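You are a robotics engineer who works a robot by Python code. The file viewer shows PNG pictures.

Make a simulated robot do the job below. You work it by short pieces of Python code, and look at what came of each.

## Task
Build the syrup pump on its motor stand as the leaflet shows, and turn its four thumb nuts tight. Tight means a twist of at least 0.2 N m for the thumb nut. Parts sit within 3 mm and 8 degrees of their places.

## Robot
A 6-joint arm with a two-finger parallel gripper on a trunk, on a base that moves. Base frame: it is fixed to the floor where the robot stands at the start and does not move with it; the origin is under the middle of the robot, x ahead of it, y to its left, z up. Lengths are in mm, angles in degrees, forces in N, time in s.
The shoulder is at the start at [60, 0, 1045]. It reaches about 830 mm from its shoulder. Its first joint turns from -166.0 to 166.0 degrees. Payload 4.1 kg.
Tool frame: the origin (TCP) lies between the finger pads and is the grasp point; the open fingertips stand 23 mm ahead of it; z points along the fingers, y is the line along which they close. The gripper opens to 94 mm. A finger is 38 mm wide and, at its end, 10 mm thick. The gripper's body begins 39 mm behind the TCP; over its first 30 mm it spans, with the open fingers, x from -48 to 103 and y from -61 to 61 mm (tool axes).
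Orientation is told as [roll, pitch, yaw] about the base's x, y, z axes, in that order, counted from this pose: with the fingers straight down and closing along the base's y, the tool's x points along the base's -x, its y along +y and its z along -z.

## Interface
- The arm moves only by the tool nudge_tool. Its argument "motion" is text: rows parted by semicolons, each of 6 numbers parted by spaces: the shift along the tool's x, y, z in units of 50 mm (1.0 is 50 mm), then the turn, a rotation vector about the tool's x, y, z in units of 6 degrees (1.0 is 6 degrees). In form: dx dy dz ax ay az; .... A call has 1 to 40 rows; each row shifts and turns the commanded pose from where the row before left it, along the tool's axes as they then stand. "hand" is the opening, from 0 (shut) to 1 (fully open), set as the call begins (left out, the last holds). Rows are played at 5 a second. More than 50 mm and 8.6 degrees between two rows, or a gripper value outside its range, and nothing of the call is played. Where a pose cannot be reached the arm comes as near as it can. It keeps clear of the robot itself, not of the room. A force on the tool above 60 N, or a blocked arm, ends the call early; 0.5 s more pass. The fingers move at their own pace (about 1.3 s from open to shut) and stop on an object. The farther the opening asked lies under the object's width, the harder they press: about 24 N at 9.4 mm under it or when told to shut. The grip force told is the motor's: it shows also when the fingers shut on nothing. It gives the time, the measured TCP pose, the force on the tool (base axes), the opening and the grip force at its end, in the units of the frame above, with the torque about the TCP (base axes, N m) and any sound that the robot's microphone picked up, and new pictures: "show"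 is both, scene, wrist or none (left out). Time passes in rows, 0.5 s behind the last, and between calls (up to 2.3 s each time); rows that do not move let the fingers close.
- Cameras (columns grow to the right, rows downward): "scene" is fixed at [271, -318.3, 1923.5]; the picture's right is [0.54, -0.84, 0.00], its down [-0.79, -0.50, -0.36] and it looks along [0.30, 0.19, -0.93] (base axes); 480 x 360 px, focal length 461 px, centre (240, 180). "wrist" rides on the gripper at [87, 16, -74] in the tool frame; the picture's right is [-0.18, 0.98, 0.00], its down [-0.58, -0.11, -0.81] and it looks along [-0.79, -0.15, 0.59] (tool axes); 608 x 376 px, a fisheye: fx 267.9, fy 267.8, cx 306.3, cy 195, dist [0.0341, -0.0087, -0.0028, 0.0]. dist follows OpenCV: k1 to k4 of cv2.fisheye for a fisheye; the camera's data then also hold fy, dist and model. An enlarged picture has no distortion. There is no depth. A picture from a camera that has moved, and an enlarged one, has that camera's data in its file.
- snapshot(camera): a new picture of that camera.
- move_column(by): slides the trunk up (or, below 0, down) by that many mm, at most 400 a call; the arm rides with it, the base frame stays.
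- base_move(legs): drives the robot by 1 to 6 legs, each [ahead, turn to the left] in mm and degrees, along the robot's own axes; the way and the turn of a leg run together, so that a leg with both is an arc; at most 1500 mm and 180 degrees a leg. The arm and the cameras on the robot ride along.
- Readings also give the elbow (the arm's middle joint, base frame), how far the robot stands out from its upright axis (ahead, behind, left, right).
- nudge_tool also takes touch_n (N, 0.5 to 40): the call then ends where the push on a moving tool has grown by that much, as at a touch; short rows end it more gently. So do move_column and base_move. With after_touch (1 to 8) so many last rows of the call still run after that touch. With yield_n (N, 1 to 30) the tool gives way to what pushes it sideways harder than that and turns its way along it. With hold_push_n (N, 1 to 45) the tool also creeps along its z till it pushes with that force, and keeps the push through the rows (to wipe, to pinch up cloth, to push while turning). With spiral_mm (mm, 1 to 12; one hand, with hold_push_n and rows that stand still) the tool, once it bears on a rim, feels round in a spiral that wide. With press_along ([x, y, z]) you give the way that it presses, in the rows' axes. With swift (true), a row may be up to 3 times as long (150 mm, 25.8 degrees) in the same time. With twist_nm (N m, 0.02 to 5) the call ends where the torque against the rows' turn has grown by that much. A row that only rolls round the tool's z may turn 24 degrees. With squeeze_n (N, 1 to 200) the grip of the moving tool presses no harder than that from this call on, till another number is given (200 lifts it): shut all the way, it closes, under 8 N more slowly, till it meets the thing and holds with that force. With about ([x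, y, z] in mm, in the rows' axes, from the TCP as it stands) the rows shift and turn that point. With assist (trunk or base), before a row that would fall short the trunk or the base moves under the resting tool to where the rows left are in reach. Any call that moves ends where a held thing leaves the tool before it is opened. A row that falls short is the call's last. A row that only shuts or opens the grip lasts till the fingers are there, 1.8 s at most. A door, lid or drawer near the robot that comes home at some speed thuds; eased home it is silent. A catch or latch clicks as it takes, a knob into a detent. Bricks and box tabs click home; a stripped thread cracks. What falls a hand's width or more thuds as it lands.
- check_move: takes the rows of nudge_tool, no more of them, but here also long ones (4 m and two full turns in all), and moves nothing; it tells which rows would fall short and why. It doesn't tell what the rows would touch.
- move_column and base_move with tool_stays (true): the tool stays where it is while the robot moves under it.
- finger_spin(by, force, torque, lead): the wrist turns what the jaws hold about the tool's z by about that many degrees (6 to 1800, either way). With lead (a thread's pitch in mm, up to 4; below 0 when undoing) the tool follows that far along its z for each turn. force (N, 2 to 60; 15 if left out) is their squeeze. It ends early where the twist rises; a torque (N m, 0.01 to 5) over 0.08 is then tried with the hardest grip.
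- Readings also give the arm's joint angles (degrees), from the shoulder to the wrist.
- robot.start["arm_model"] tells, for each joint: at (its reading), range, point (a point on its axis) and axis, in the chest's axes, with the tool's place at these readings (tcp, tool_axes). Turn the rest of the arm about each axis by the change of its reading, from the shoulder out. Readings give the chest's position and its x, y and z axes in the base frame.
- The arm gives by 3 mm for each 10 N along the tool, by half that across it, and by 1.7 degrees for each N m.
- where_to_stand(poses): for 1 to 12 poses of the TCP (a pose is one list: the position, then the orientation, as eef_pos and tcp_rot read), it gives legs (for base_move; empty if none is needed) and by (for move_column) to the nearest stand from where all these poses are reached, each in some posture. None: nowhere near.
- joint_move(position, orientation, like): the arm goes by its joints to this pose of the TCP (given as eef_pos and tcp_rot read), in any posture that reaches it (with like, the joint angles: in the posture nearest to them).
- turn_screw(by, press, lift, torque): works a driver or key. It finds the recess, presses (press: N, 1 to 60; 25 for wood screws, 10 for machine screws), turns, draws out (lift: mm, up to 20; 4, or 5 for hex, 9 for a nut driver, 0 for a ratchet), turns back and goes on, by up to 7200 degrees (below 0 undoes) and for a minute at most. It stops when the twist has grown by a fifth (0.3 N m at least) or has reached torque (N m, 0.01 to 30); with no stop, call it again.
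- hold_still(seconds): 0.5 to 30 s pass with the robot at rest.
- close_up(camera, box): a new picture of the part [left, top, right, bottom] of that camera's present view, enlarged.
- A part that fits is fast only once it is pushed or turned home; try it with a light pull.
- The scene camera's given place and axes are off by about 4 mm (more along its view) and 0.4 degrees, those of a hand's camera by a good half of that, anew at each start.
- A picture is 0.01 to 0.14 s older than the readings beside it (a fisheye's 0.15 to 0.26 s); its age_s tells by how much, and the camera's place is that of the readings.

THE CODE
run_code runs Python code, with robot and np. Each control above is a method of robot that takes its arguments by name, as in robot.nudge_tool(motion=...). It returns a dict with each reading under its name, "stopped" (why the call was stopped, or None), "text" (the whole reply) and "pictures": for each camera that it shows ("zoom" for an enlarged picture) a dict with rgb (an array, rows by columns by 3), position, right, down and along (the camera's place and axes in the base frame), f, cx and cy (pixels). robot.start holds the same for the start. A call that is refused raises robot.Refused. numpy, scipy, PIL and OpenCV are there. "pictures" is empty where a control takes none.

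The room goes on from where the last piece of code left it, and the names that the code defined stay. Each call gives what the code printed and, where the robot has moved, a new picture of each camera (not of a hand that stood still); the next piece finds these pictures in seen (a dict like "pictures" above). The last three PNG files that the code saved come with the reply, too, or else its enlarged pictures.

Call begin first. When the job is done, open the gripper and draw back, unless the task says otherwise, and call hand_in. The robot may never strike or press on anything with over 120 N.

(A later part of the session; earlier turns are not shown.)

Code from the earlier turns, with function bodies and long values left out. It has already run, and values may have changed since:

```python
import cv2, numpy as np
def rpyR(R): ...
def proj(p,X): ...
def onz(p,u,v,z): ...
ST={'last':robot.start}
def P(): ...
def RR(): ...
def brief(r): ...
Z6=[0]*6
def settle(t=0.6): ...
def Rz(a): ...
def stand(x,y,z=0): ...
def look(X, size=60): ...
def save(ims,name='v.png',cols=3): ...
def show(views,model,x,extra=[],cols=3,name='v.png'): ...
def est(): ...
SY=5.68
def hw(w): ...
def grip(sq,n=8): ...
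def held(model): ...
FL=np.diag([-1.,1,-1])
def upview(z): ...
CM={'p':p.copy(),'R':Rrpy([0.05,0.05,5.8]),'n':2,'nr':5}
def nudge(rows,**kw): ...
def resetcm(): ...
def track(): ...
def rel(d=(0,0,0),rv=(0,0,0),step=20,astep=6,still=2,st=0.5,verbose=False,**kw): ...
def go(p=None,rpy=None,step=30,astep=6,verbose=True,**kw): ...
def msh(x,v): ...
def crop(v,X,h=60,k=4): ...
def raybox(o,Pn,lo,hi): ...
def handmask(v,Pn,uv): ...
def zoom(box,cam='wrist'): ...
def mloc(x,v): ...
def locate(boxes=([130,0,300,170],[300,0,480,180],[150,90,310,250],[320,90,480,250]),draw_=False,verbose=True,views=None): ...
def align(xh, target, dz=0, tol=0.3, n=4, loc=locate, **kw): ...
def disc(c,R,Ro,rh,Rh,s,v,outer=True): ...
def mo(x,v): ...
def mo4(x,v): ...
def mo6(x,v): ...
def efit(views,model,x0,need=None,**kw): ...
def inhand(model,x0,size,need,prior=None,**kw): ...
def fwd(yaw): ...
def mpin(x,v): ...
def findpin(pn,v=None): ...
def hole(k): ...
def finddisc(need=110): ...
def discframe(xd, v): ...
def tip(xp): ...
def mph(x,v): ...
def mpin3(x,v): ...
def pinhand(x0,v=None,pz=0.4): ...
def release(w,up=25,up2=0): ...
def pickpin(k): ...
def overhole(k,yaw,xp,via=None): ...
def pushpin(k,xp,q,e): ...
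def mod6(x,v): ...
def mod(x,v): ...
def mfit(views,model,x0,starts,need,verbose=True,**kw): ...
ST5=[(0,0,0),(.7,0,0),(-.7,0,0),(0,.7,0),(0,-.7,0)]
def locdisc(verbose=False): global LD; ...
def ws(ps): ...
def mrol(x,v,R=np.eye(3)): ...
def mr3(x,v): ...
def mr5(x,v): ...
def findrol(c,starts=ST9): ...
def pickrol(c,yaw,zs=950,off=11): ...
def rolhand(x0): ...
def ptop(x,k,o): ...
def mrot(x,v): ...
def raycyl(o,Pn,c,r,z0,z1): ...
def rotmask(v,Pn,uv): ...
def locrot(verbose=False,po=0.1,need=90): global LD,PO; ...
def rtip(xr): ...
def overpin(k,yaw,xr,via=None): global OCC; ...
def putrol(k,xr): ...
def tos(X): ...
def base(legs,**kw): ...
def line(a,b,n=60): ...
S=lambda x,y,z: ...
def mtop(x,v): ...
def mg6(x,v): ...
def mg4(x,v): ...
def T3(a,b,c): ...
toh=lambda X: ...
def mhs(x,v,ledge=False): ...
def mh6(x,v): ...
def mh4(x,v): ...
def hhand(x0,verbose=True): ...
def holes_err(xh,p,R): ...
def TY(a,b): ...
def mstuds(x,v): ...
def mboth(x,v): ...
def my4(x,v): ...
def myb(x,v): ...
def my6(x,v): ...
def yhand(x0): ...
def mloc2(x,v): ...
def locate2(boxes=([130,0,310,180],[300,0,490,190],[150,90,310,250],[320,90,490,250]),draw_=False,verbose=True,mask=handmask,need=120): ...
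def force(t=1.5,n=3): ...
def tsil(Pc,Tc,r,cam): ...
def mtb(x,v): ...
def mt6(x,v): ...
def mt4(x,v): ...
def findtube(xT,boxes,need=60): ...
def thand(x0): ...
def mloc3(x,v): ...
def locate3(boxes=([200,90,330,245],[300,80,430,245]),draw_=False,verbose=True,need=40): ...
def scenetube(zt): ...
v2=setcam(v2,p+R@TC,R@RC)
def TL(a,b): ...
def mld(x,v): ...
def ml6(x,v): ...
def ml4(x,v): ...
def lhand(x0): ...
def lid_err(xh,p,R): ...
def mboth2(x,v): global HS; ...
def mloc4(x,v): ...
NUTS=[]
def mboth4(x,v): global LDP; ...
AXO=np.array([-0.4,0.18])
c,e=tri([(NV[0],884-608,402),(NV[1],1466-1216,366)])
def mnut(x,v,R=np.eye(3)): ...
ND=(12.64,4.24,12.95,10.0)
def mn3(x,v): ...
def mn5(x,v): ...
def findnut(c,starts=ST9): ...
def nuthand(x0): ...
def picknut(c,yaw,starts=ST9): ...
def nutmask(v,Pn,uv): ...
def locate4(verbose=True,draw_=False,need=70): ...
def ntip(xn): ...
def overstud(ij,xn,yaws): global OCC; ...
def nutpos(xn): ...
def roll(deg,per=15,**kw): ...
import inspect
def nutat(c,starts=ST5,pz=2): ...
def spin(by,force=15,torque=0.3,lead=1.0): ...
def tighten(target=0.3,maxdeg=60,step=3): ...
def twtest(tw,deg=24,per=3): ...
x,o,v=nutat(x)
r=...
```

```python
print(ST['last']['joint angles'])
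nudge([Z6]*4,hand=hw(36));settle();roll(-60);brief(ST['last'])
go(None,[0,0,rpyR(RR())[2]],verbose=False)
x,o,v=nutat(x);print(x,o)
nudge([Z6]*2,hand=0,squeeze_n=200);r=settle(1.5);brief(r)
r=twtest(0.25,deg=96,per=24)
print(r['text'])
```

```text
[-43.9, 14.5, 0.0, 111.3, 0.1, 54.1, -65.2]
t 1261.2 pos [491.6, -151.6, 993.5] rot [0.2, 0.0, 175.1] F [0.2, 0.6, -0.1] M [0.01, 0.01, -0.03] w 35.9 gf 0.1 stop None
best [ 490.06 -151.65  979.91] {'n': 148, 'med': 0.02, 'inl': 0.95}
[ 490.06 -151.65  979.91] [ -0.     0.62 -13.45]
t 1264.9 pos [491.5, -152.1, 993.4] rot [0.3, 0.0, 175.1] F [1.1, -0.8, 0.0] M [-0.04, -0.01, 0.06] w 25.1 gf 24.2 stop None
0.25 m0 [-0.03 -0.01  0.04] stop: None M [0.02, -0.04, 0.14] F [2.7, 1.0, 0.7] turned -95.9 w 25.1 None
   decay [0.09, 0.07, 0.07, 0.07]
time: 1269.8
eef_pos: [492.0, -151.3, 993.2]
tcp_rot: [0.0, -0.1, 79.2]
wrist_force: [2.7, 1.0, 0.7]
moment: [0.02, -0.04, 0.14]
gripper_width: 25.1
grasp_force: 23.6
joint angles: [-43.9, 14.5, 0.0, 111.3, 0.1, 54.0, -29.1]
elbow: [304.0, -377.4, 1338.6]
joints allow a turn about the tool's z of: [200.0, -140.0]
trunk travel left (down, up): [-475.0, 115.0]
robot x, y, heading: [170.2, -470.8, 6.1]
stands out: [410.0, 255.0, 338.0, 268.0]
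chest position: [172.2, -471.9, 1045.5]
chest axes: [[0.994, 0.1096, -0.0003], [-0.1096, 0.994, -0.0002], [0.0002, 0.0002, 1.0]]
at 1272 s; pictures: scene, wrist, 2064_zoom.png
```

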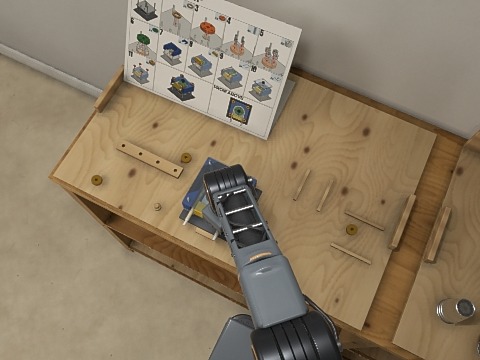

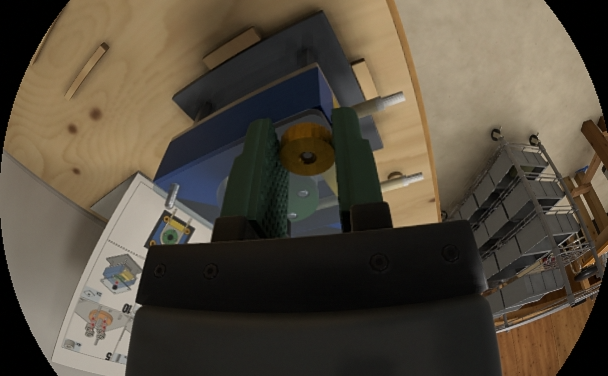

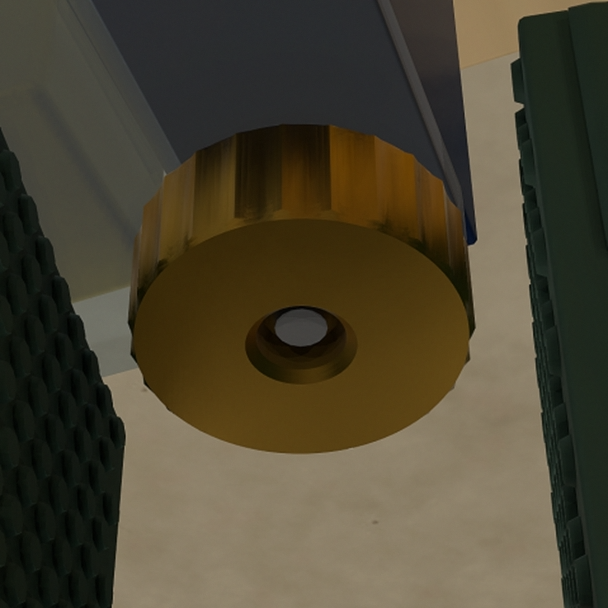

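```python
from scipy.ndimage import map_coordinates,gaussian_filter1d
print(ND)
def flute(x,N=None,ret=False):
    v=look(x-[0,0,4],32)
    x=mfit([v],mn3,list(x),ST5,60,prior=[3,3,2],search=(1.2,0.6,0.3,0.15),thr=0.4,mask=handmask,verbose=False)
    c=v['position']-x;a0=np.degrees(np.arctan2(c[1],c[0]))
    th=a0+np.arange(-55,55,0.25);g=v['rgb'].astype(float).sum(2)
    S=[]
    for dz in np.arange(2.5,8.6,0.5):
        X=x+np.c_[12.9*np.cos(np.radians(th)),12.9*np.sin(np.radians(th)),-dz*np.ones_like(th)]
        uv=proj(v,X);S.append(map_coordinates(g,[uv[:,1],uv[:,0]],order=1))
    S=np.array(S);d=np.abs(gaussian_filter1d(np.log(S.mean(0)+20),2,order=1));d=np.sqrt(d);d=(d-d.mean())*np.hanning(len(d))**0.5
    if N is None:
        print([(n,round(abs((d*np.exp(1j*n*np.radians(th))).sum()),2)) for n in range(14,28)]);N=20
    z=(d*np.exp(1j*N*np.radians(th))).sum()
    ph=(np.degrees(np.angle(z))/N)%(360/N)
    return (ph,abs(z),x,v) if ret else (round(ph,1),round(abs(z),2))
x,o,v=nutat(x);print(flute(x))
for k in range(3):
    r=nudge([[0,0,0,0,0,1]]+[Z6]*2);settle();print(r['moment'],rpyR(RR())[2],flute(x))
```

```text
(12.64, 4.24, 12.95, 10.0)
best [ 491.26 -151.21  979.62] {'n': 129, 'med': 0.019, 'inl': 0.98}
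[(14, np.float64(2.54)), (15, np.float64(2.28)), (16, np.float64(1.62)), (17, np.float64(0.95)), (18, np.float64(0.97)), (19, np.float64(1.25)), (20, np.float64(1.25)), (21, np.float64(1.11)), (22, np.float64(1.06)), (23, np.float64(0.84)), (24, np.float64(0.2)), (25, np.float64(0.89)), (26, np.float64(2.0)), (27, np.float64(2.74))]
(np.float64(2.2), np.float64(1.25))
[(14, np.float64(2.13)), (15, np.float64(1.98)), (16, np.float64(1.5)), (17, np.float64(0.94)), (18, np.float64(0.72)), (19, np.float64(0.65)), (20, np.float64(0.37)), (21, np.float64(0.71)), (22, np.float64(1.35)), (23, np.float64(1.59)), (24, np.float64(1.27)), (25, np.float64(0.65)), (26, np.float64(0.92)), (27, np.float64(1.5))]
[0.01, -0.13, 0.08] 73.09999999999998 (np.float64(3.7), np.float64(0.37))
[(14, np.float64(1.84)), (15, np.float64(1.62)), (16, np.float64(1.22)), (17, np.float64(0.94)), (18, np.float64(0.86)), (19, np.float64(0.77)), (20, np.float64(0.66)), (21, np.float64(0.82)), (22, np.float64(1.18)), (23, np.float64(1.38)), (24, np.float64(1.25)), (25, np.float64(0.82)), (26, np.float64(0.58)), (27, np.float64(1.0))]
[0.02, -0.04, 0.08] 67.2 (np.float64(5.8), np.float64(0.66))
[(14, np.float64(1.7)), (15, np.float64(1.58)), (16, np.float64(1.43)), (17, np.float64(1.31)), (18, np.float64(1.23)), (19, np.float64(1.08)), (20, np.float64(0.81)), (21, np.float64(0.64)), (22, np.float64(0.81)), (23, np.float64(0.83)), (24, np.float64(0.52)), (25, np.float64(0.68)), (26, np.float64(1.39)), (27, np.float64(1.89))]
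[-0.03, -0.01, 0.14] 61.50000000000001 (np.float64(5.7), np.float64(0.81))
at 1276 s; pictures: scene, wrist, 2081_zoom.png, 2084_zoom.png, 2087_zoom.png
```

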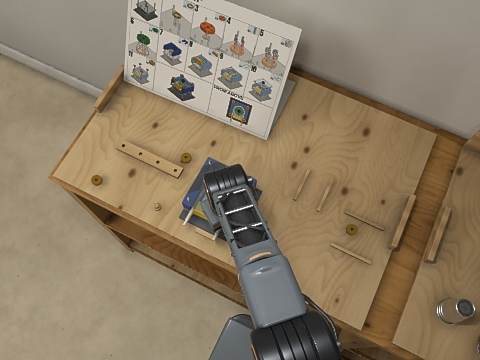

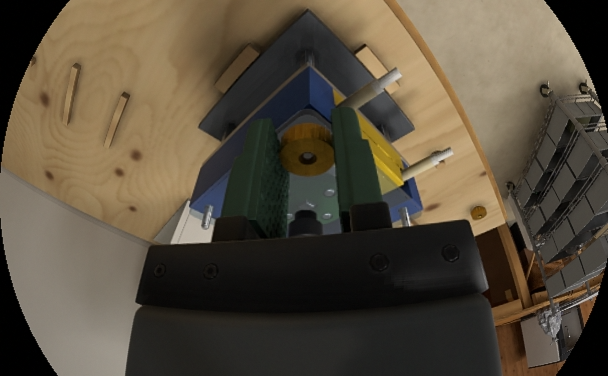

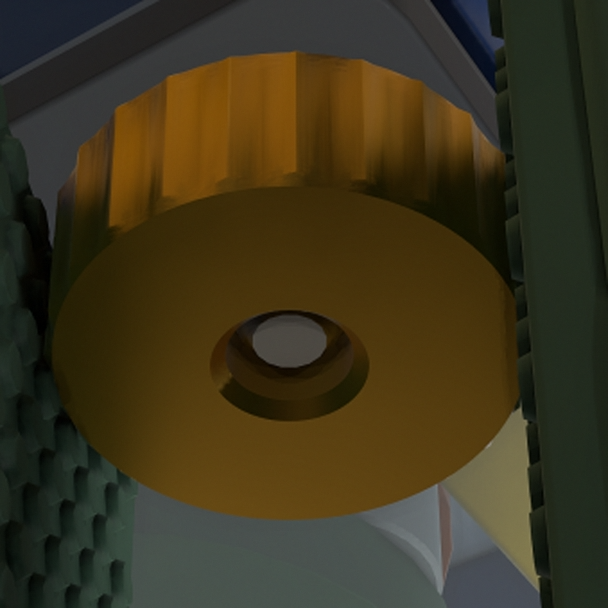

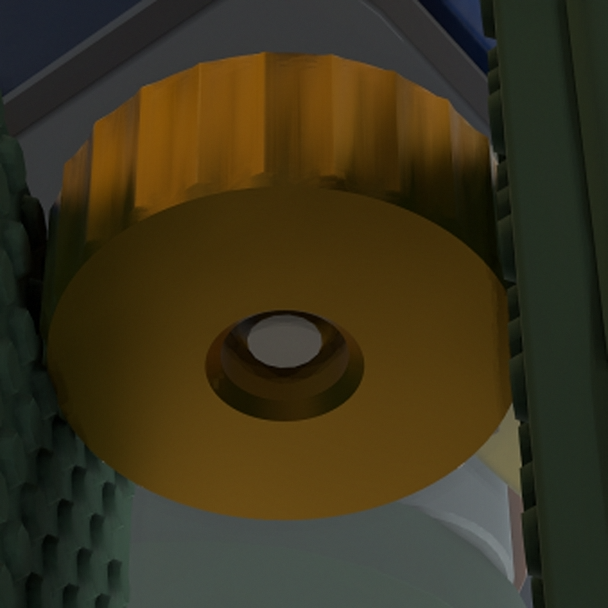

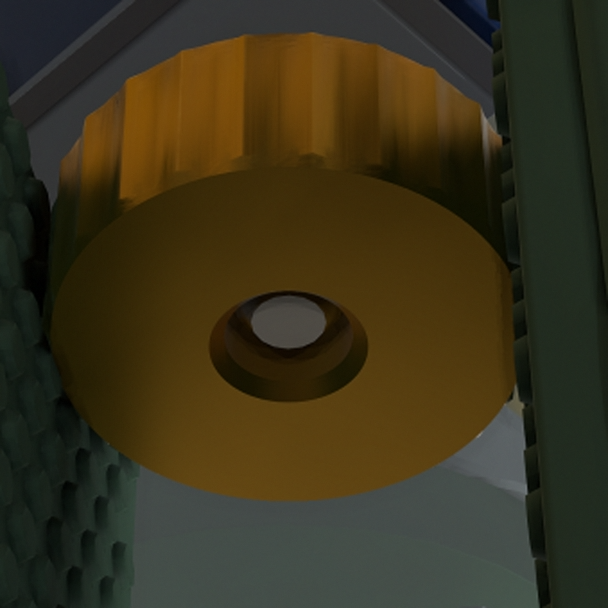

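```python
nudge([Z6]*4,hand=hw(36));settle();resetcm()
x,o,v=nutat(x);print(x,o)
d=x-Rz(rpyR(RR())[2])@[AXO[0]*0.5,0,0]-v['tp2']
rel([d[0],d[1],d[2]+23+5],step=5);track()
nudge([Z6]*6,hand=hw(16));settle();brief(ST['last'])
r=rel([0,0,-8],step=0.7,touch_n=3,still=0);brief(ST['last']);print(force(0.5,3))
save([look(x+[0,0,0],60)['rgb']])
```

```text
best [ 491.25 -151.41  979.  ] {'n': 147, 'med': 0.022, 'inl': 0.97}
[ 491.25 -151.41  979.  ] [ -0.45  -0.08 -13.06]
t 1281.9 pos [491.1, -150.7, 1008.1] rot [0.0, 0.2, 61.1] F [0.1, -0.1, -0.1] M [0.0, 0.01, 0.02] w 16.7 gf 0.0 stop None
t 1284.2 pos [491.0, -152.3, 1003.9] rot [0.0, 0.2, 61.1] F [0.2, -0.5, 0.2] M [-0.01, 0.03, -0.02] w 16.7 gf 0.0 stop stopped in row 9: the force on the tool changed by as much as was asked; the commanded pose now lies on the row's line, as far along as the tool got
t 1284.7 pos [491.0, -152.2, 1003.9] rot [0.0, 0.2, 61.1] F [-0.4, 0.5, 0.3] M [0.0, -0.03, 0.03] w 16.7 gf 0.1 stop None
(array([ 0.3 , -0.67,  0.03]), array([ 0.01, -0.  , -0.01]))
at 1286 s; pictures: scene, wrist, v.png
```

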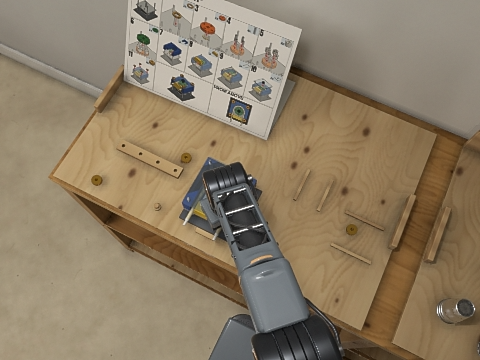

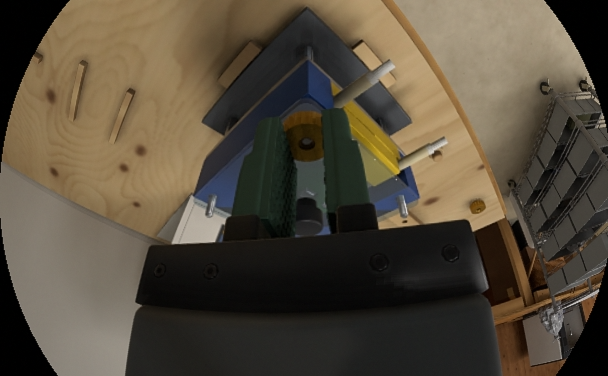

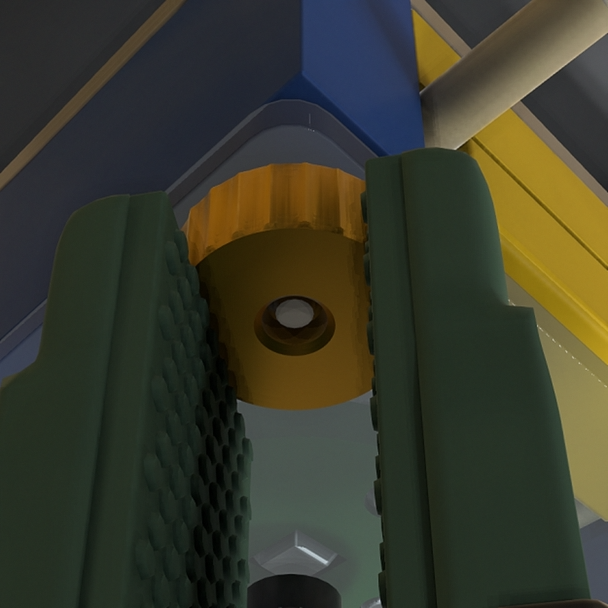

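```python
r=nudge([Z6]*8,hold_push_n=20);brief(r)
r=nudge([[0,0,0,0,0,0.5]]*6,hold_push_n=20);brief(r)
print([settle(0.5)['moment'][2] for i in range(4)]);brief(ST['last'])
save([look(x+[0,0,0],60)['rgb']])
```

```text
t 1288.0 pos [490.9, -152.2, 1003.8] rot [-0.3, -0.2, 60.9] F [-0.8, -1.1, 21.2] M [-0.12, -0.04, 0.0] w 16.7 gf 0.1 stop None
t 1289.8 pos [492.1, -152.6, 1003.8] rot [0.0, -0.3, 43.7] F [1.2, -1.0, 19.1] M [-0.07, 0.0, 0.19] w 16.6 gf 0.1 stop None
[0.19, 0.11, 0.1, 0.07]
t 1291.8 pos [492.0, -152.7, 1003.8] rot [0.0, -0.3, 43.3] F [0.3, -0.5, 20.2] M [-0.1, -0.03, 0.07] w 16.6 gf 0.0 stop None
at 1292 s; pictures: scene, wrist, v.png
```

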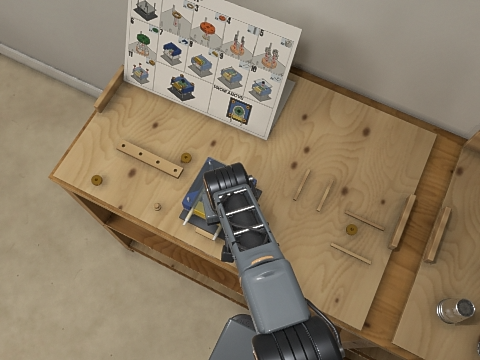

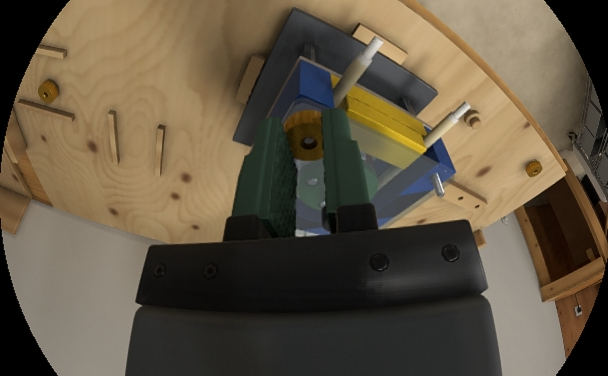

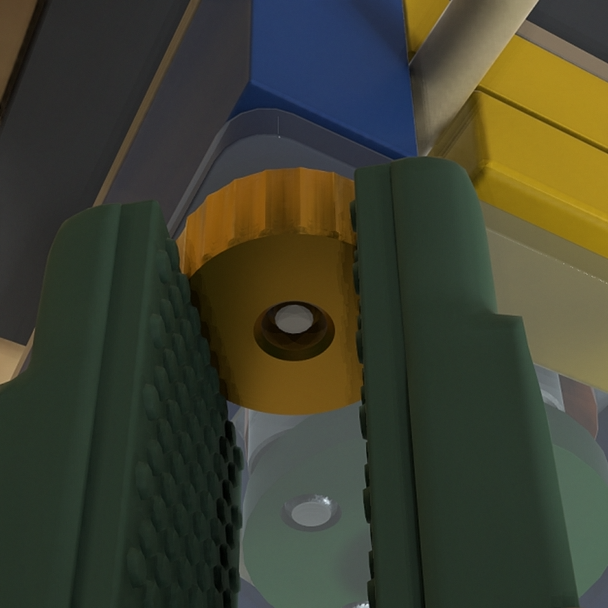

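```python
r=nudge([Z6]*6,hold_push_n=32);brief(r)
ims=[look(x-[0,0,4],34)['rgb']]
for k in range(3):
    r=nudge([[0,0,0,0,0,0.5]]*2,hold_push_n=32);brief(r);print(r['text'].count('sound'),settle(0.5)['moment'])
    ims.append(look(x-[0,0,4],34)['rgb'])
save([np.vstack([np.hstack([i[:304] for i in ims[:2]]),np.hstack([i[:304] for i in ims[2:]])])])
```

```text
t 1293.1 pos [492.0, -152.7, 1003.8] rot [0.2, -0.6, 43.5] F [-0.3, -2.4, 31.9] M [-0.17, 0.0, 0.11] w 16.6 gf 0.1 stop None
t 1294.0 pos [491.9, -152.7, 1003.8] rot [0.1, -0.5, 37.6] F [0.6, -0.6, 30.6] M [-0.13, 0.02, 0.24] w 16.6 gf 0.0 stop None
0 [-0.04, 0.07, 0.21]
t 1295.3 pos [492.0, -152.7, 1003.8] rot [0.1, -0.5, 31.8] F [0.7, -1.4, 33.6] M [-0.16, -0.01, 0.27] w 16.6 gf 0.0 stop None
0 [-0.14, 0.02, 0.28]
t 1296.6 pos [491.8, -152.7, 1003.8] rot [0.1, -0.6, 25.9] F [0.3, -2.0, 33.6] M [-0.18, 0.07, 0.26] w 16.6 gf 0.1 stop None
0 [-0.2, -0.01, 0.24]
at 1297 s; pictures: scene, wrist, v.png
```

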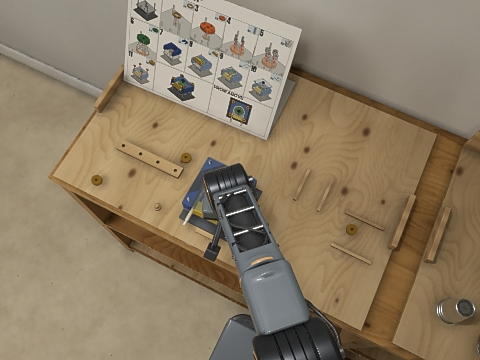

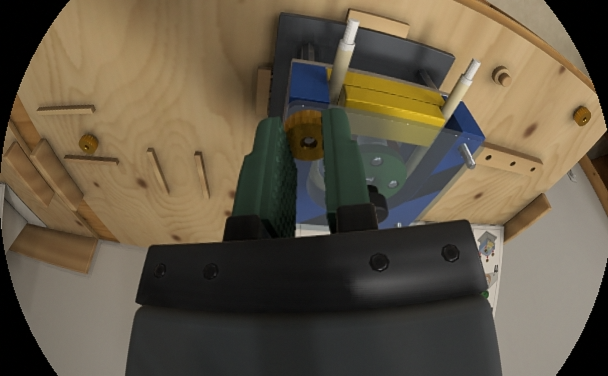

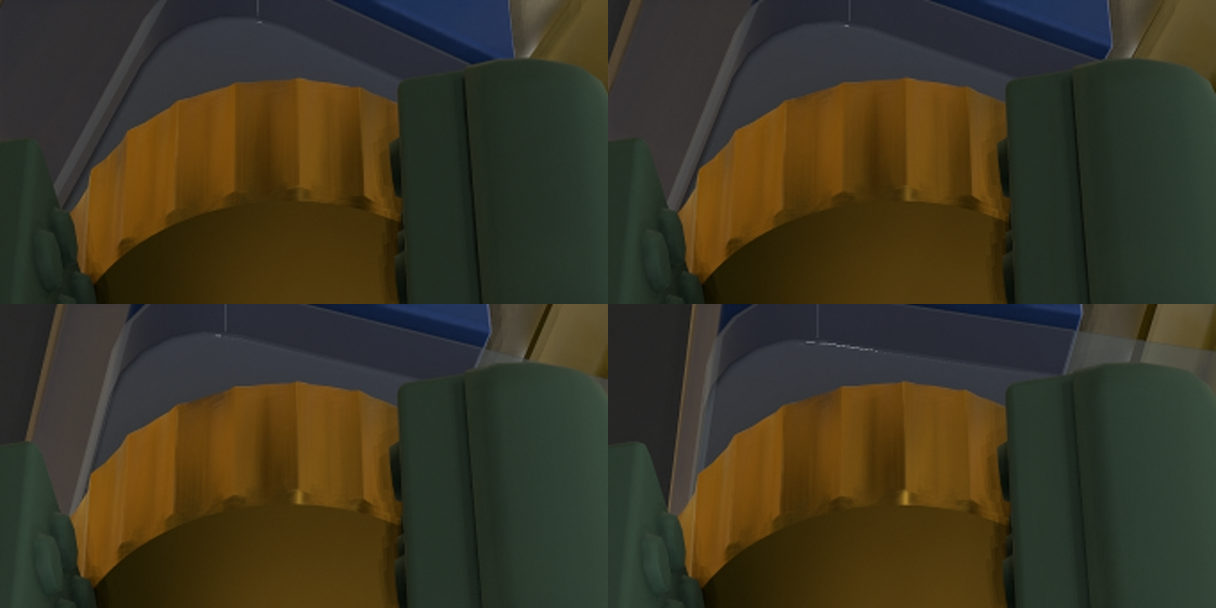

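```python
ims=[]
for k in range(4):
    r=nudge([[0,0,0,0,0,0.5]]*2,hold_push_n=34);brief(r);m=settle(0.5)['moment'];print(m)
    ims.append(look(x-[0,0,4],34)['rgb'])
    if (r['moment'][2]+m[2])/2>0.32: break
save([np.vstack([i[:304] for i in ims])])
```

```text
t 1297.9 pos [491.9, -152.6, 1003.8] rot [0.1, -0.4, 20.0] F [-2.7, -2.6, 34.5] M [-0.2, 0.06, 0.29] w 16.6 gf 0.1 stop None
[-0.21, 0.02, 0.22]
t 1299.1 pos [491.9, -152.6, 1003.8] rot [0.1, -0.5, 14.0] F [-1.1, -3.4, 33.8] M [-0.18, 0.07, 0.3] w 16.6 gf 0.1 stop None
[-0.13, 0.11, 0.24]
t 1300.4 pos [492.3, -152.7, 1003.8] rot [0.2, -0.7, 7.8] F [1.2, -1.9, 35.7] M [-0.25, 0.1, 0.29] w 16.7 gf 0.1 stop None
[-0.2, 0.05, 0.23]
t 1301.8 pos [494.3, -153.0, 1003.8] rot [0.3, -0.5, 1.6] F [4.2, -2.1, 35.8] M [-0.39, 0.0, 0.2] w 17.2 gf 1.4 stop None
[-0.4, 0.01, 0.16]
at 1302 s; pictures: scene, wrist, v.png
```

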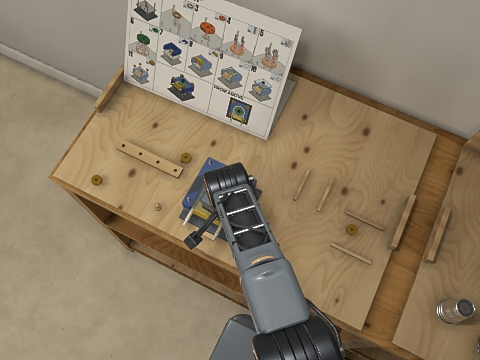

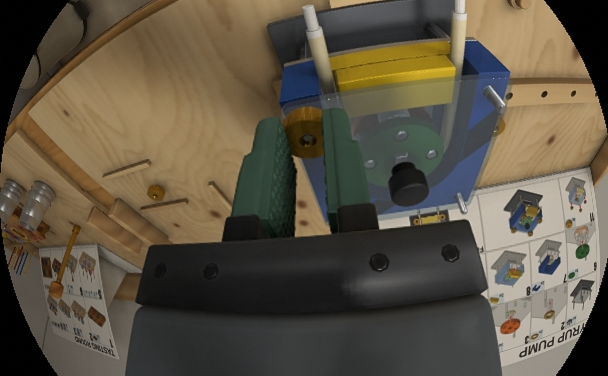

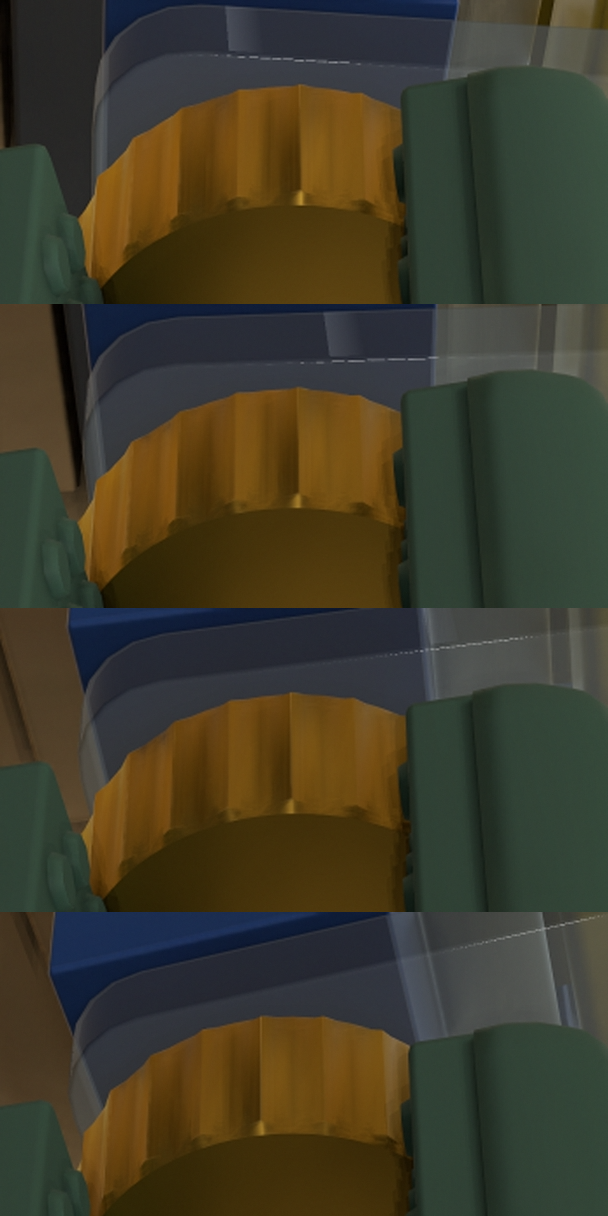

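```python
r=rel([0,0,40],step=5);resetcm();brief(ST['last'])
NUTS.append((-1,-1));OCC=[]
go([*P()[:2],1045],[0,0,SY],hand=hw(38))
go([648,-391,1045],[0,0,SY])
go([648,-391,950],[0,0,SY])
v=look(np.array([649,-392,871.]),110);save([v['rgb']]);print(ST['last']['joint angles'])
```

```text
t 1304.9 pos [493.1, -153.3, 1028.2] rot [0.3, 0.2, 1.2] F [-0.1, 0.3, 0.3] M [0.02, 0.02, -0.03] w 17.0 gf 0.0 stop None
t 1306.3 pos [492.9, -153.1, 1044.7] rot [-0.1, -0.2, 5.5] F [-0.8, 0.7, -0.5] M [0.01, 0.01, 0.0] w 38.0 gf 0.0 stop None
t 1309.4 pos [648.3, -390.9, 1044.7] rot [-0.1, -0.2, 5.5] F [0.1, -0.1, 0.1] M [0.02, 0.02, 0.0] w 38.0 gf 0.0 stop None
t 1311.1 pos [647.4, -390.7, 951.0] rot [-0.3, 0.2, 5.5] F [-1.0, 0.4, 0.4] M [-0.03, 0.03, -0.04] w 38.0 gf 0.0 stop None
[-3.9, 21.2, 0.0, 110.0, -0.4, 49.0, 4.9]
at 1311 s; pictures: scene, wrist, v.png
```

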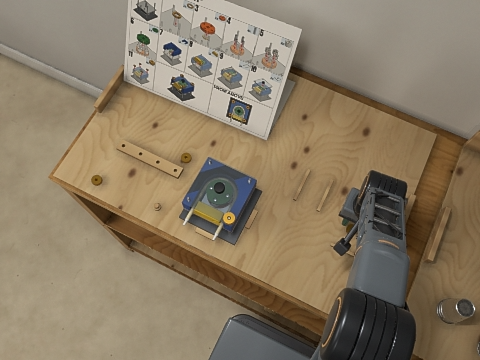

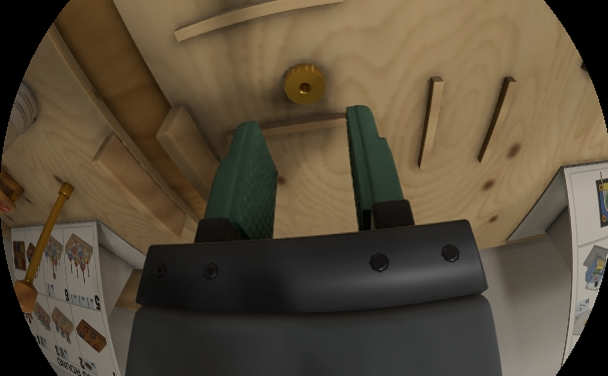

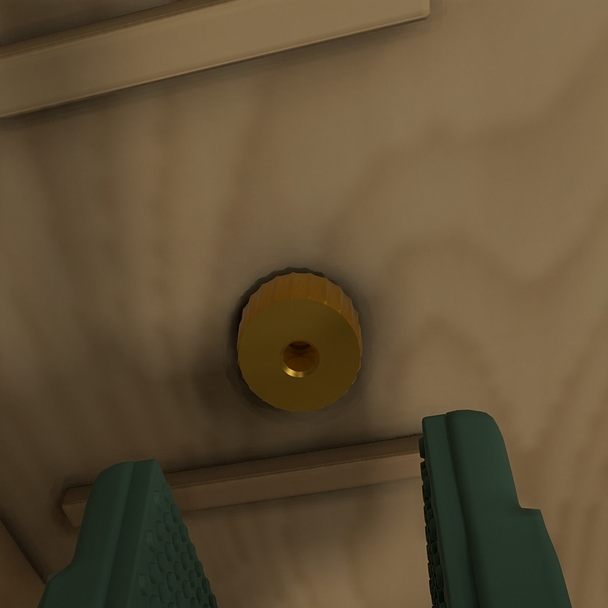

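```python
c=onz(v,np.array([300,355.]),875.);print(c)
for uv in [(200,492),(300,477),(400,463)]: print('strip near bottom?',onz(v,np.array(uv,float),862.),onz(v,np.array(uv,float),870.))
for uv in [(200,472),(300,456),(400,440)]: print('strip upper px edge',onz(v,np.array(uv,float),862.),onz(v,np.array(uv,float),870.))
x,v2=findnut(np.array(c));show([v2],mn3,x)
```

```text
Traceback (most recent call last):
  File "code146", line 1, in <module>
    c=onz(v,np.array([300,355.]),875.);print(c)
TypeError: onz() missing 1 required positional argument: 'z'
at 1311 s; pictures: none, as the robot has not moved
```

```python
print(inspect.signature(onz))
c=onz(v,300,355.,875.);print(c)
for uv in [(200,492),(300,477),(400,463)]: print('strip mid',onz(v,*uv,862.),onz(v,*uv,870.))
for uv in [(200,472),(300,456),(400,440)]: print('strip upper px edge',onz(v,*uv,862.),onz(v,*uv,870.))
x,v2=findnut(np.array(c));show([v2],mn3,x)
```

```text
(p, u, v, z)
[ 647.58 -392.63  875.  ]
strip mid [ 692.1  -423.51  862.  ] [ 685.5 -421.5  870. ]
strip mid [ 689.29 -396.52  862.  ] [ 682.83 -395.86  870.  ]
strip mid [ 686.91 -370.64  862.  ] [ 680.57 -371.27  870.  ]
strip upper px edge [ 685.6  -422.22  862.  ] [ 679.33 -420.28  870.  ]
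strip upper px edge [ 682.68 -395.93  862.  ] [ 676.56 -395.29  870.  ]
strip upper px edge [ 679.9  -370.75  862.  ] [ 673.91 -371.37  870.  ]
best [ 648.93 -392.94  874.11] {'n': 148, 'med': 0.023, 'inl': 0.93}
at 1311 s; pictures: v.png
```

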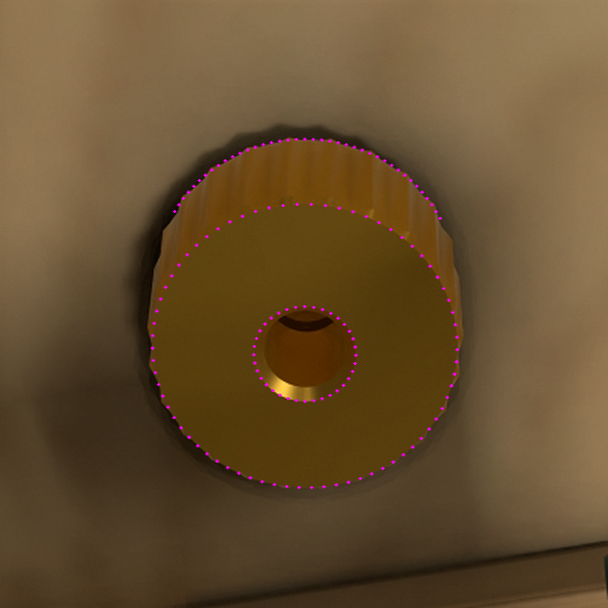

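```python
xn,v=picknut(np.array([648.2,-392.8,875.]),SY);print(xn);show([v],mn5,xn)
```

```text
best [ 649.27 -393.57  874.6 ] {'n': 148, 'med': 0.016, 'inl': 0.96}
best [ 649.29 -393.2   875.09] {'n': 148, 'med': 0.016, 'inl': 0.96}
[ -0.19   0.86 -28.66]
best [ 648.2  -392.83  875.24] {'n': 147, 'med': 0.023, 'inl': 0.97}
[ -0.76   0.69 -14.15]
best [ 648.15 -393.03  875.18] {'n': 147, 'med': 0.023, 'inl': 0.97}
[ -0.4   -0.23 -13.99]
t 1319.6 pos [648.6, -393.0, 889.5] rot [-0.3, 0.1, 6.0] F [0.4, -0.4, -0.2] M [0.0, -0.01, -0.03] w 25.2 gf 13.3 stop None
best [ -0.41   0.08 -13.84   0.17   0.01] {'n': 131, 'med': 0.021, 'inl': 0.98}
[ -0.41   0.08 -13.84   0.17   0.01]
at 1321 s; pictures: scene, wrist, v.png
```

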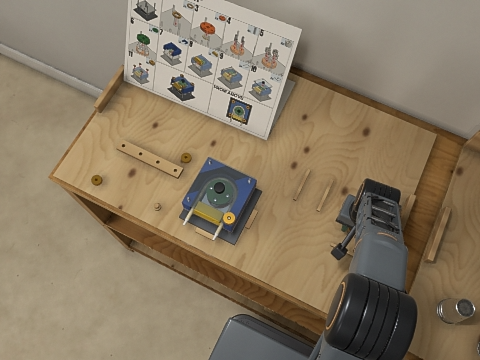

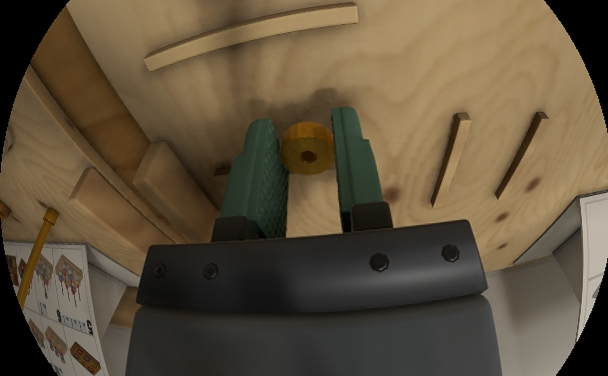

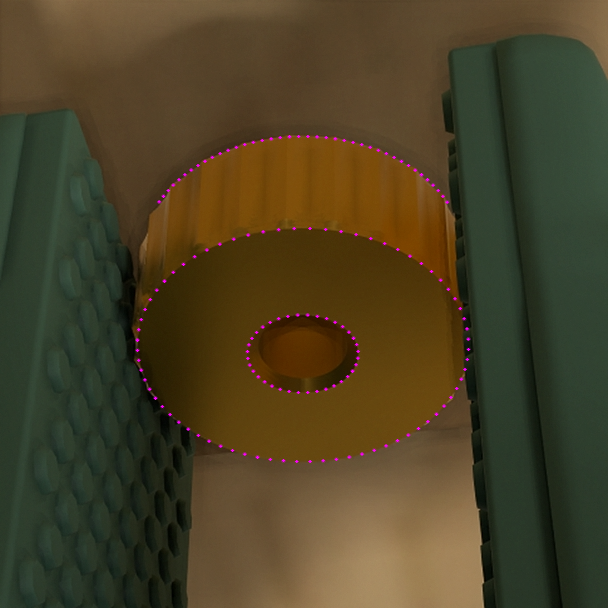

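```python
xn,q,e=overstud((1,1),xn,[SY+90,SY+180]);print(xn,q,e,ST['last']['joint angles'])
save([look(stand(50,50,58),60)['rgb']])
```

```text
tracker off by [-2.53  0.64  1.58]
t 1331.8 pos [578.5, -42.0, 1015.6] rot [-0.1, 0.1, -174.2] F [-0.2, 0.2, -1.0] M [0.0, 0.0, 0.03] w 25.2 gf 12.7 stop None
best [ -0.25   0.02 -14.07   0.26  -0.01] {'n': 131, 'med': 0.013, 'inl': 0.95}
held at [578.8  -41.94 987.38] err [ 2.2  -0.66] rpy [  -0.2     0.13 -174.19]
Traceback (most recent call last):
  File "code124", line 28, in overstud
    q,e=align(ntip(xn),s,dz=-5.5,tol=0.35,loc=locate4)
        ~~~~~^^^^^^^^^^^^^^^^^^^^^^^^^^^^^^^^^^^^^^^^^
  File "code31", line 5, in align
    p,R=loc(verbose=False,**kw);q=p+R@FL@np.array(xh[:3]);e=np.array(target[:2])-q[:2]
        ~~~^^^^^^^^^^^^^^^^^^^^
  File "code124", line 15, in locate4
    x=mfit(vs,mloc4,np.zeros(6),[(0,0,0),(0,0,.8),(0,0,-.8),(.7,0,0),(-.7,0,0)],need,search=(1.5,0.8,0.5,0.3),prior=[0.6,0.6,0.6,0.05,0.05,0.05],mask=nutmask,verbose=verbose,thr=0.7)
  File "code59", line 16, in mfit
    if best[0]<need or best[2]['inl']<0.55: show(views,model,best[1],cols=2);raise RuntimeError('bad fit %s'%(best,))
                                                                             ^^^^^^^^^^^^^^^^^^^^^^^^^^^^^^^^^^^^^^^^
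RuntimeError: bad fit (69.3, array([ 0.39, -0.29,  0.3 , -0.04,  0.01, -0.03]), {'n': 110, 'med': 0.094, 'inl': 0.63})
at 1333 s; pictures: scene, wrist, v.png
```

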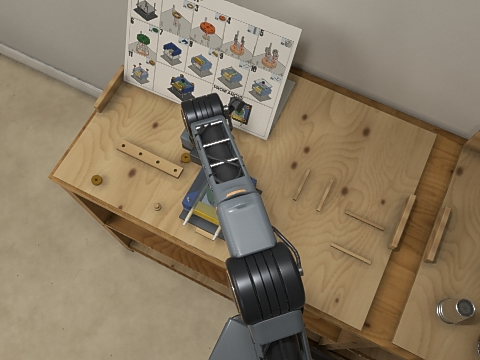

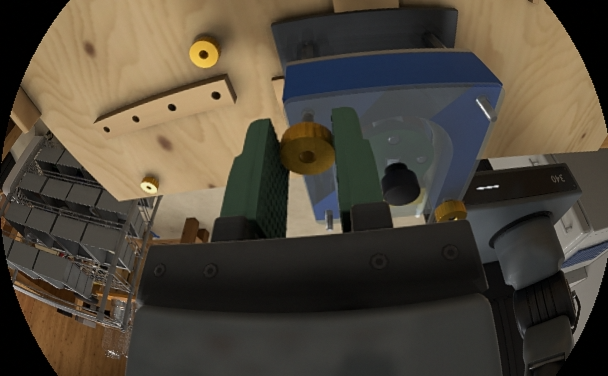

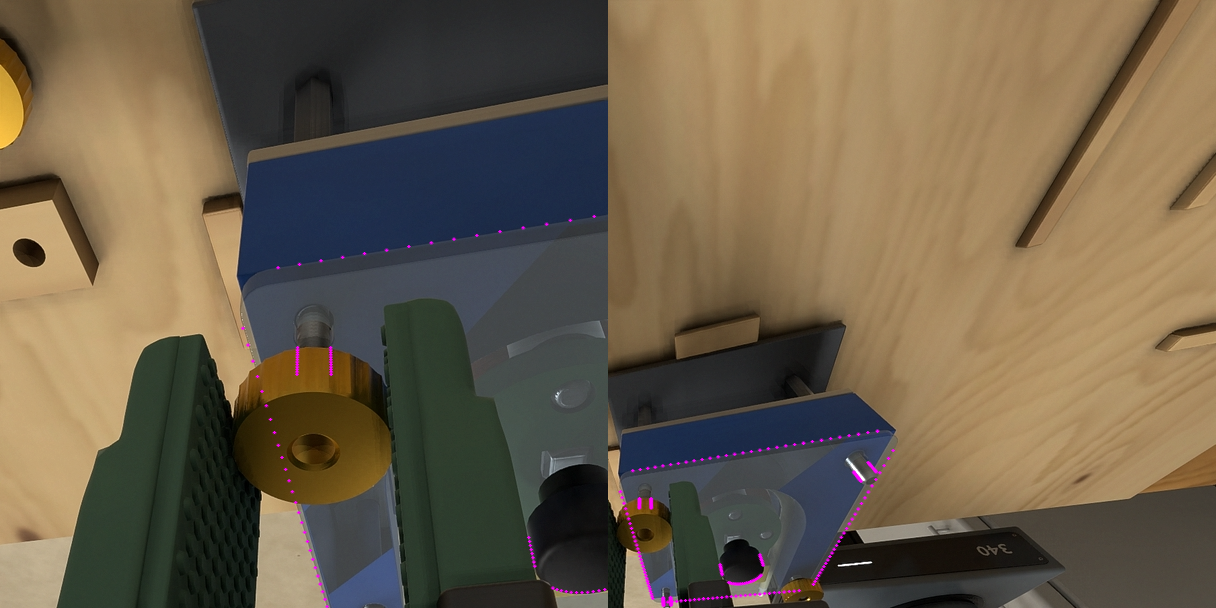

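```python
s=stand(50,50)
p,R=locate4(need=50,draw_=True);print(p,rpyR(R),est()[0],P(),CM['p'])
print('tip',p+R@FL@ntip(xn),'stud',s)
v=look(stand(50,50,52),36);save([v['rgb']])
print(proj(v,np.array([stand(50,50,44),stand(50,50,50),stand(50,50,56)])))
```

```text
best [ 0.39 -0.28  0.3  -0.04  0.01 -0.03] {'n': 110, 'med': 0.098, 'inl': 0.65}
[ 580.78  -42.59 1008.62] [  -0.16    0.06 -174.19] [ 581.17  -42.87 1008.92] [ 582.6  -42.8 1008.8] [ 580.26  -42.58 1009.72]
tip [581.22 -42.55 981.78] stud [581.01 -42.6  922.5 ]
[[298.32 210.08]
 [298.17 271.99]
 [298.   337.22]]
at 1333 s; pictures: v.png
```

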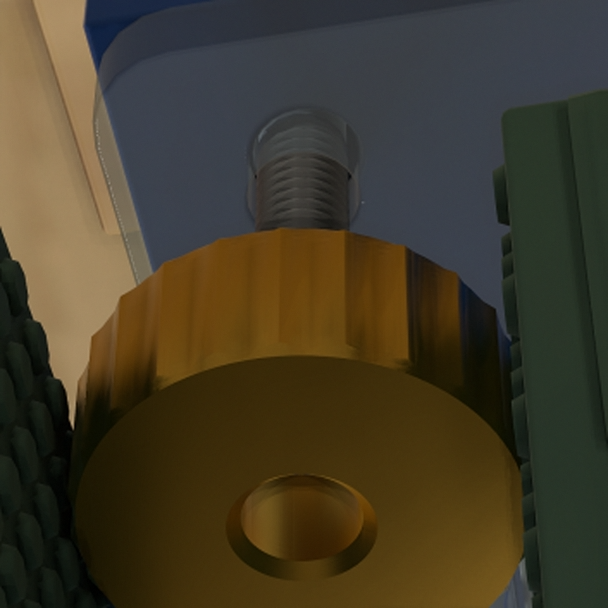

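```python
r=rel([0,0,-13],step=0.6,touch_n=3,still=0);brief(ST['last']);print(force(0.5,3))
p,R=locate4(need=50);print('tip',p+R@FL@ntip(xn),est()[0]+R@FL@ntip(xn))
xn2,v=nuthand(xn);print(xn2)
save([look(stand(50,50,52),40)['rgb']])
```

```text
t 1337.6 pos [581.7, -43.4, 999.0] rot [-0.2, 0.0, -174.2] F [-0.7, 0.6, -0.1] M [0.02, 0.03, 0.04] w 25.2 gf 12.5 stop stopped in row 19: the force on the tool changed by as much as was asked; the commanded pose now lies on the row's line, as far along as the tool got
t 1338.1 pos [581.7, -43.4, 999.0] rot [-0.2, 0.0, -174.2] F [-1.2, 1.4, 0.2] M [-0.02, 0.01, 0.0] w 25.2 gf 13.0 stop None
(array([-1.13,  2.4 ,  0.1 ]), array([0.02, 0.03, 0.  ]))
best [ 0.18 -0.72  0.31 -0.07  0.01 -0.04] {'n': 98, 'med': 0.099, 'inl': 0.58}
tip [580.64 -42.45 971.32] [580.82 -43.17 971.63]
best [ -0.02   0.02 -14.26   0.15   0.18] {'n': 131, 'med': 0.012, 'inl': 0.99}
[ -0.02   0.02 -14.26   0.15   0.18]
at 1340 s; pictures: scene, wrist, v.png
```

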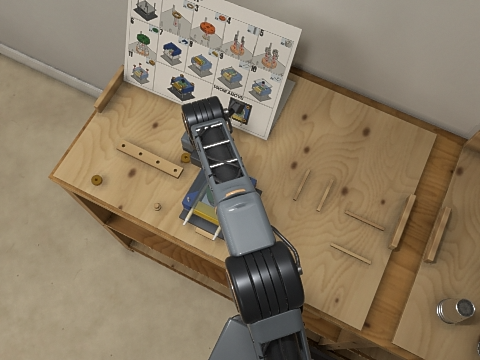

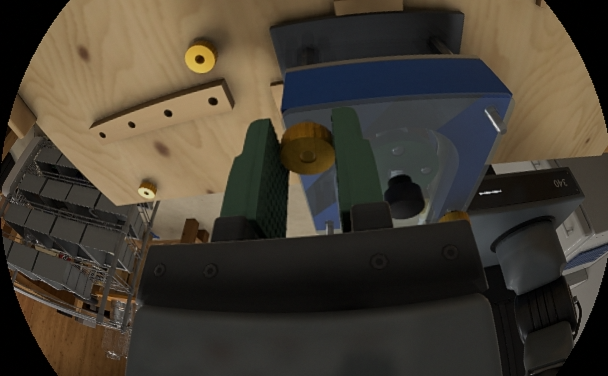

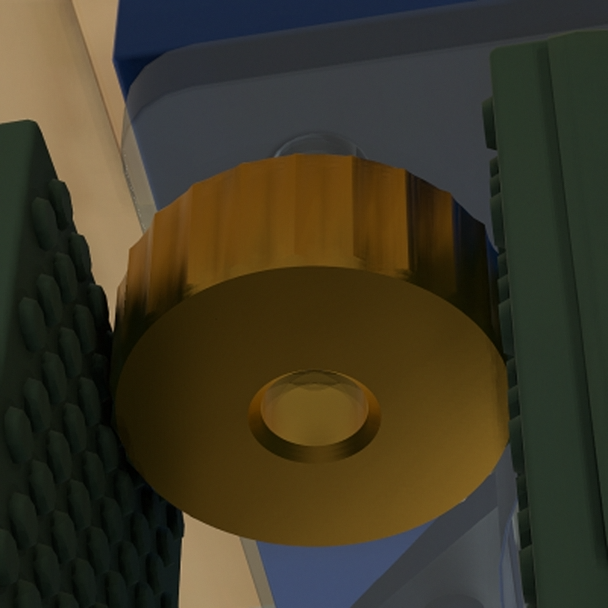

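```python
print(ST['last']['joint angles'])
r=roll(290,hold_push_n=4,twist_nm=0.15);brief(r);print(r['text'])
z0=est()[0][2]
r=rel([0,0,2.2],step=0.6);print(force(0.5,3),est()[0][2]-z0);brief(ST['last'])
r=rel([0,0,-1.2],step=0.6);print(force(0.5,3))
```

```text
[-43.9, 38.3, 0.0, 73.5, 0.2, 68.0, -135.6]
t 1344.2 pos [582.4, -42.6, 996.1] rot [0.1, 0.1, -104.2] F [-1.7, 2.3, 3.6] M [0.06, 0.05, -0.02] w 25.2 gf 13.1 stop None
time: 1344.2
eef_pos: [582.4, -42.6, 996.1]
tcp_rot: [0.1, 0.1, -104.2]
wrist_force: [-1.7, 2.3, 3.6]
mean force: [-1.35, 1.19, 3.61]
moment: [0.06, 0.05, -0.02]
gripper_width: 25.2
grasp_force: 13.1
joint angles: [-43.9, 38.5, 0.0, 73.6, 0.0, 67.8, 154.4]
elbow: [373.9, -293.9, 1267.3]
joints allow a turn about the tool's z of: [10.0, -320.0]
trunk travel left (down, up): [-475.0, 115.0]
robot x, y, heading: [170.2, -470.8, 6.1]
stands out: [526.0, 255.0, 485.0, 268.0]
chest position: [170.7, -470.7, 1045.5]
chest axes: [[0.994, 0.1097, 0.0003], [-0.1097, 0.994, -0.0002], [-0.0004, 0.0002, 1.0]]
(array([ 0. , -1.4, -2.2]), array([-0.01,  0.01,  0.01])) 0.5237607726661508
t 1348.0 pos [582.4, -42.5, 996.1] rot [0.2, -0.2, -104.3] F [0.5, -2.2, -1.8] M [-0.02, 0.02, -0.01] w 25.2 gf 12.6 stop None
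(array([ 0.4, -1.1,  0.5]), array([-0.02,  0.01, -0.01]))
at 1351 s; pictures: scene, wrist
```

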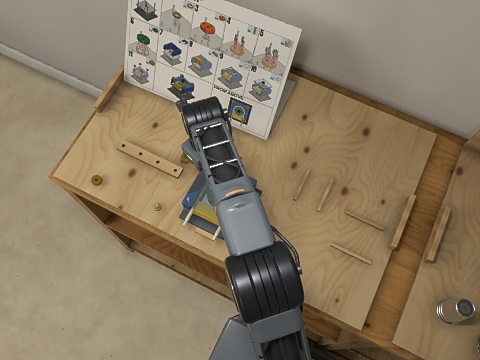

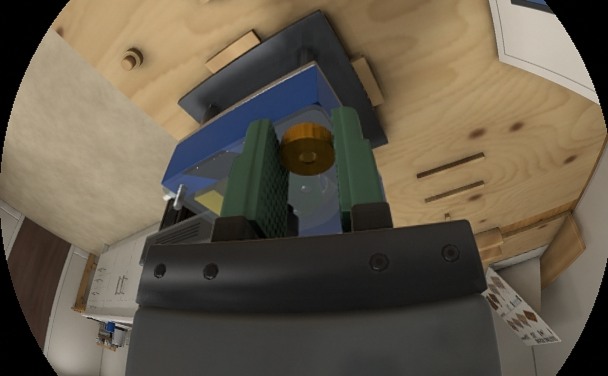

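```python
def centre(x,dz=None,tol=0.4):
    for i in range(3):
        x,o,v=nutat(x);print('nut',x,'in hand',o)
        e=o[:2]-np.array([AXO[0]*0.6,0.05]);z=0 if dz is None else o[2]+dz
        if np.linalg.norm(e)<tol and abs(z)<0.8: break
        if i<2: rel(RR()@FL@[e[0],e[1],0]+np.array([0,0,z]))
    return x,o,v
nudge([Z6]*4,hand=hw(36));settle();resetcm()
roll(-155);go(None,[0,0,rpyR(RR())[2]],verbose=False)
x,o,v=centre(np.array([s[0],s[1],983.3]),dz=13.8)
r=spin(1080)
x,o,v=nutat(x-[0,0,3]);print(x,o);show([v],mn3,x)
```

```text
best [582.26 -42.22 983.46] {'n': 148, 'med': 0.014, 'inl': 0.97}
nut [582.26 -42.22 983.46] in hand [ -0.08   0.6  -13.02]
best [582.09 -41.49 982.78] {'n': 148, 'med': 0.012, 'inl': 0.99}
nut [582.09 -41.49 982.78] in hand [  0.16   0.14 -13.83]
best [582.13 -41.48 982.71] {'n': 147, 'med': 0.011, 'inl': 0.99}
nut [582.13 -41.48 982.71] in hand [  0.19   0.12 -13.92]
time: 1418.8
eef_pos: [580.8, -43.5, 992.4]
tcp_rot: [-0.1, 0.8, -100.4]
wrist_force: [-0.5, 0.0, 0.3]
mean force: [0.03, -0.12, -0.52]
moment: [-0.02, 0.01, -0.01]
gripper_width: 39.0
grasp_force: 0.0
joint angles: [-43.8, 38.3, 0.0, 74.6, 0.5, 66.7, 150.3]
elbow: [374.2, -297.3, 1267.4]
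trunk travel left (down, up): [-475.0, 115.0]
robot x, y, heading: [170.2, -470.8, 6.1]
stands out: [519.0, 255.0, 487.0, 268.0]
chest position: [171.1, -470.7, 1045.5]
chest axes: [[0.994, 0.1097, 0.0], [-0.1097, 0.994, -0.0001], [0.0, 0.0001, 1.0]]
fingers rolled: 1050.0
strokes: 7
best [581.29 -43.72 979.51] {'n': 148, 'med': 0.018, 'inl': 0.97}
[581.29 -43.72 979.51] [ -0.34   0.75 -13.05]
at 1419 s; pictures: scene, wrist, v.png
```

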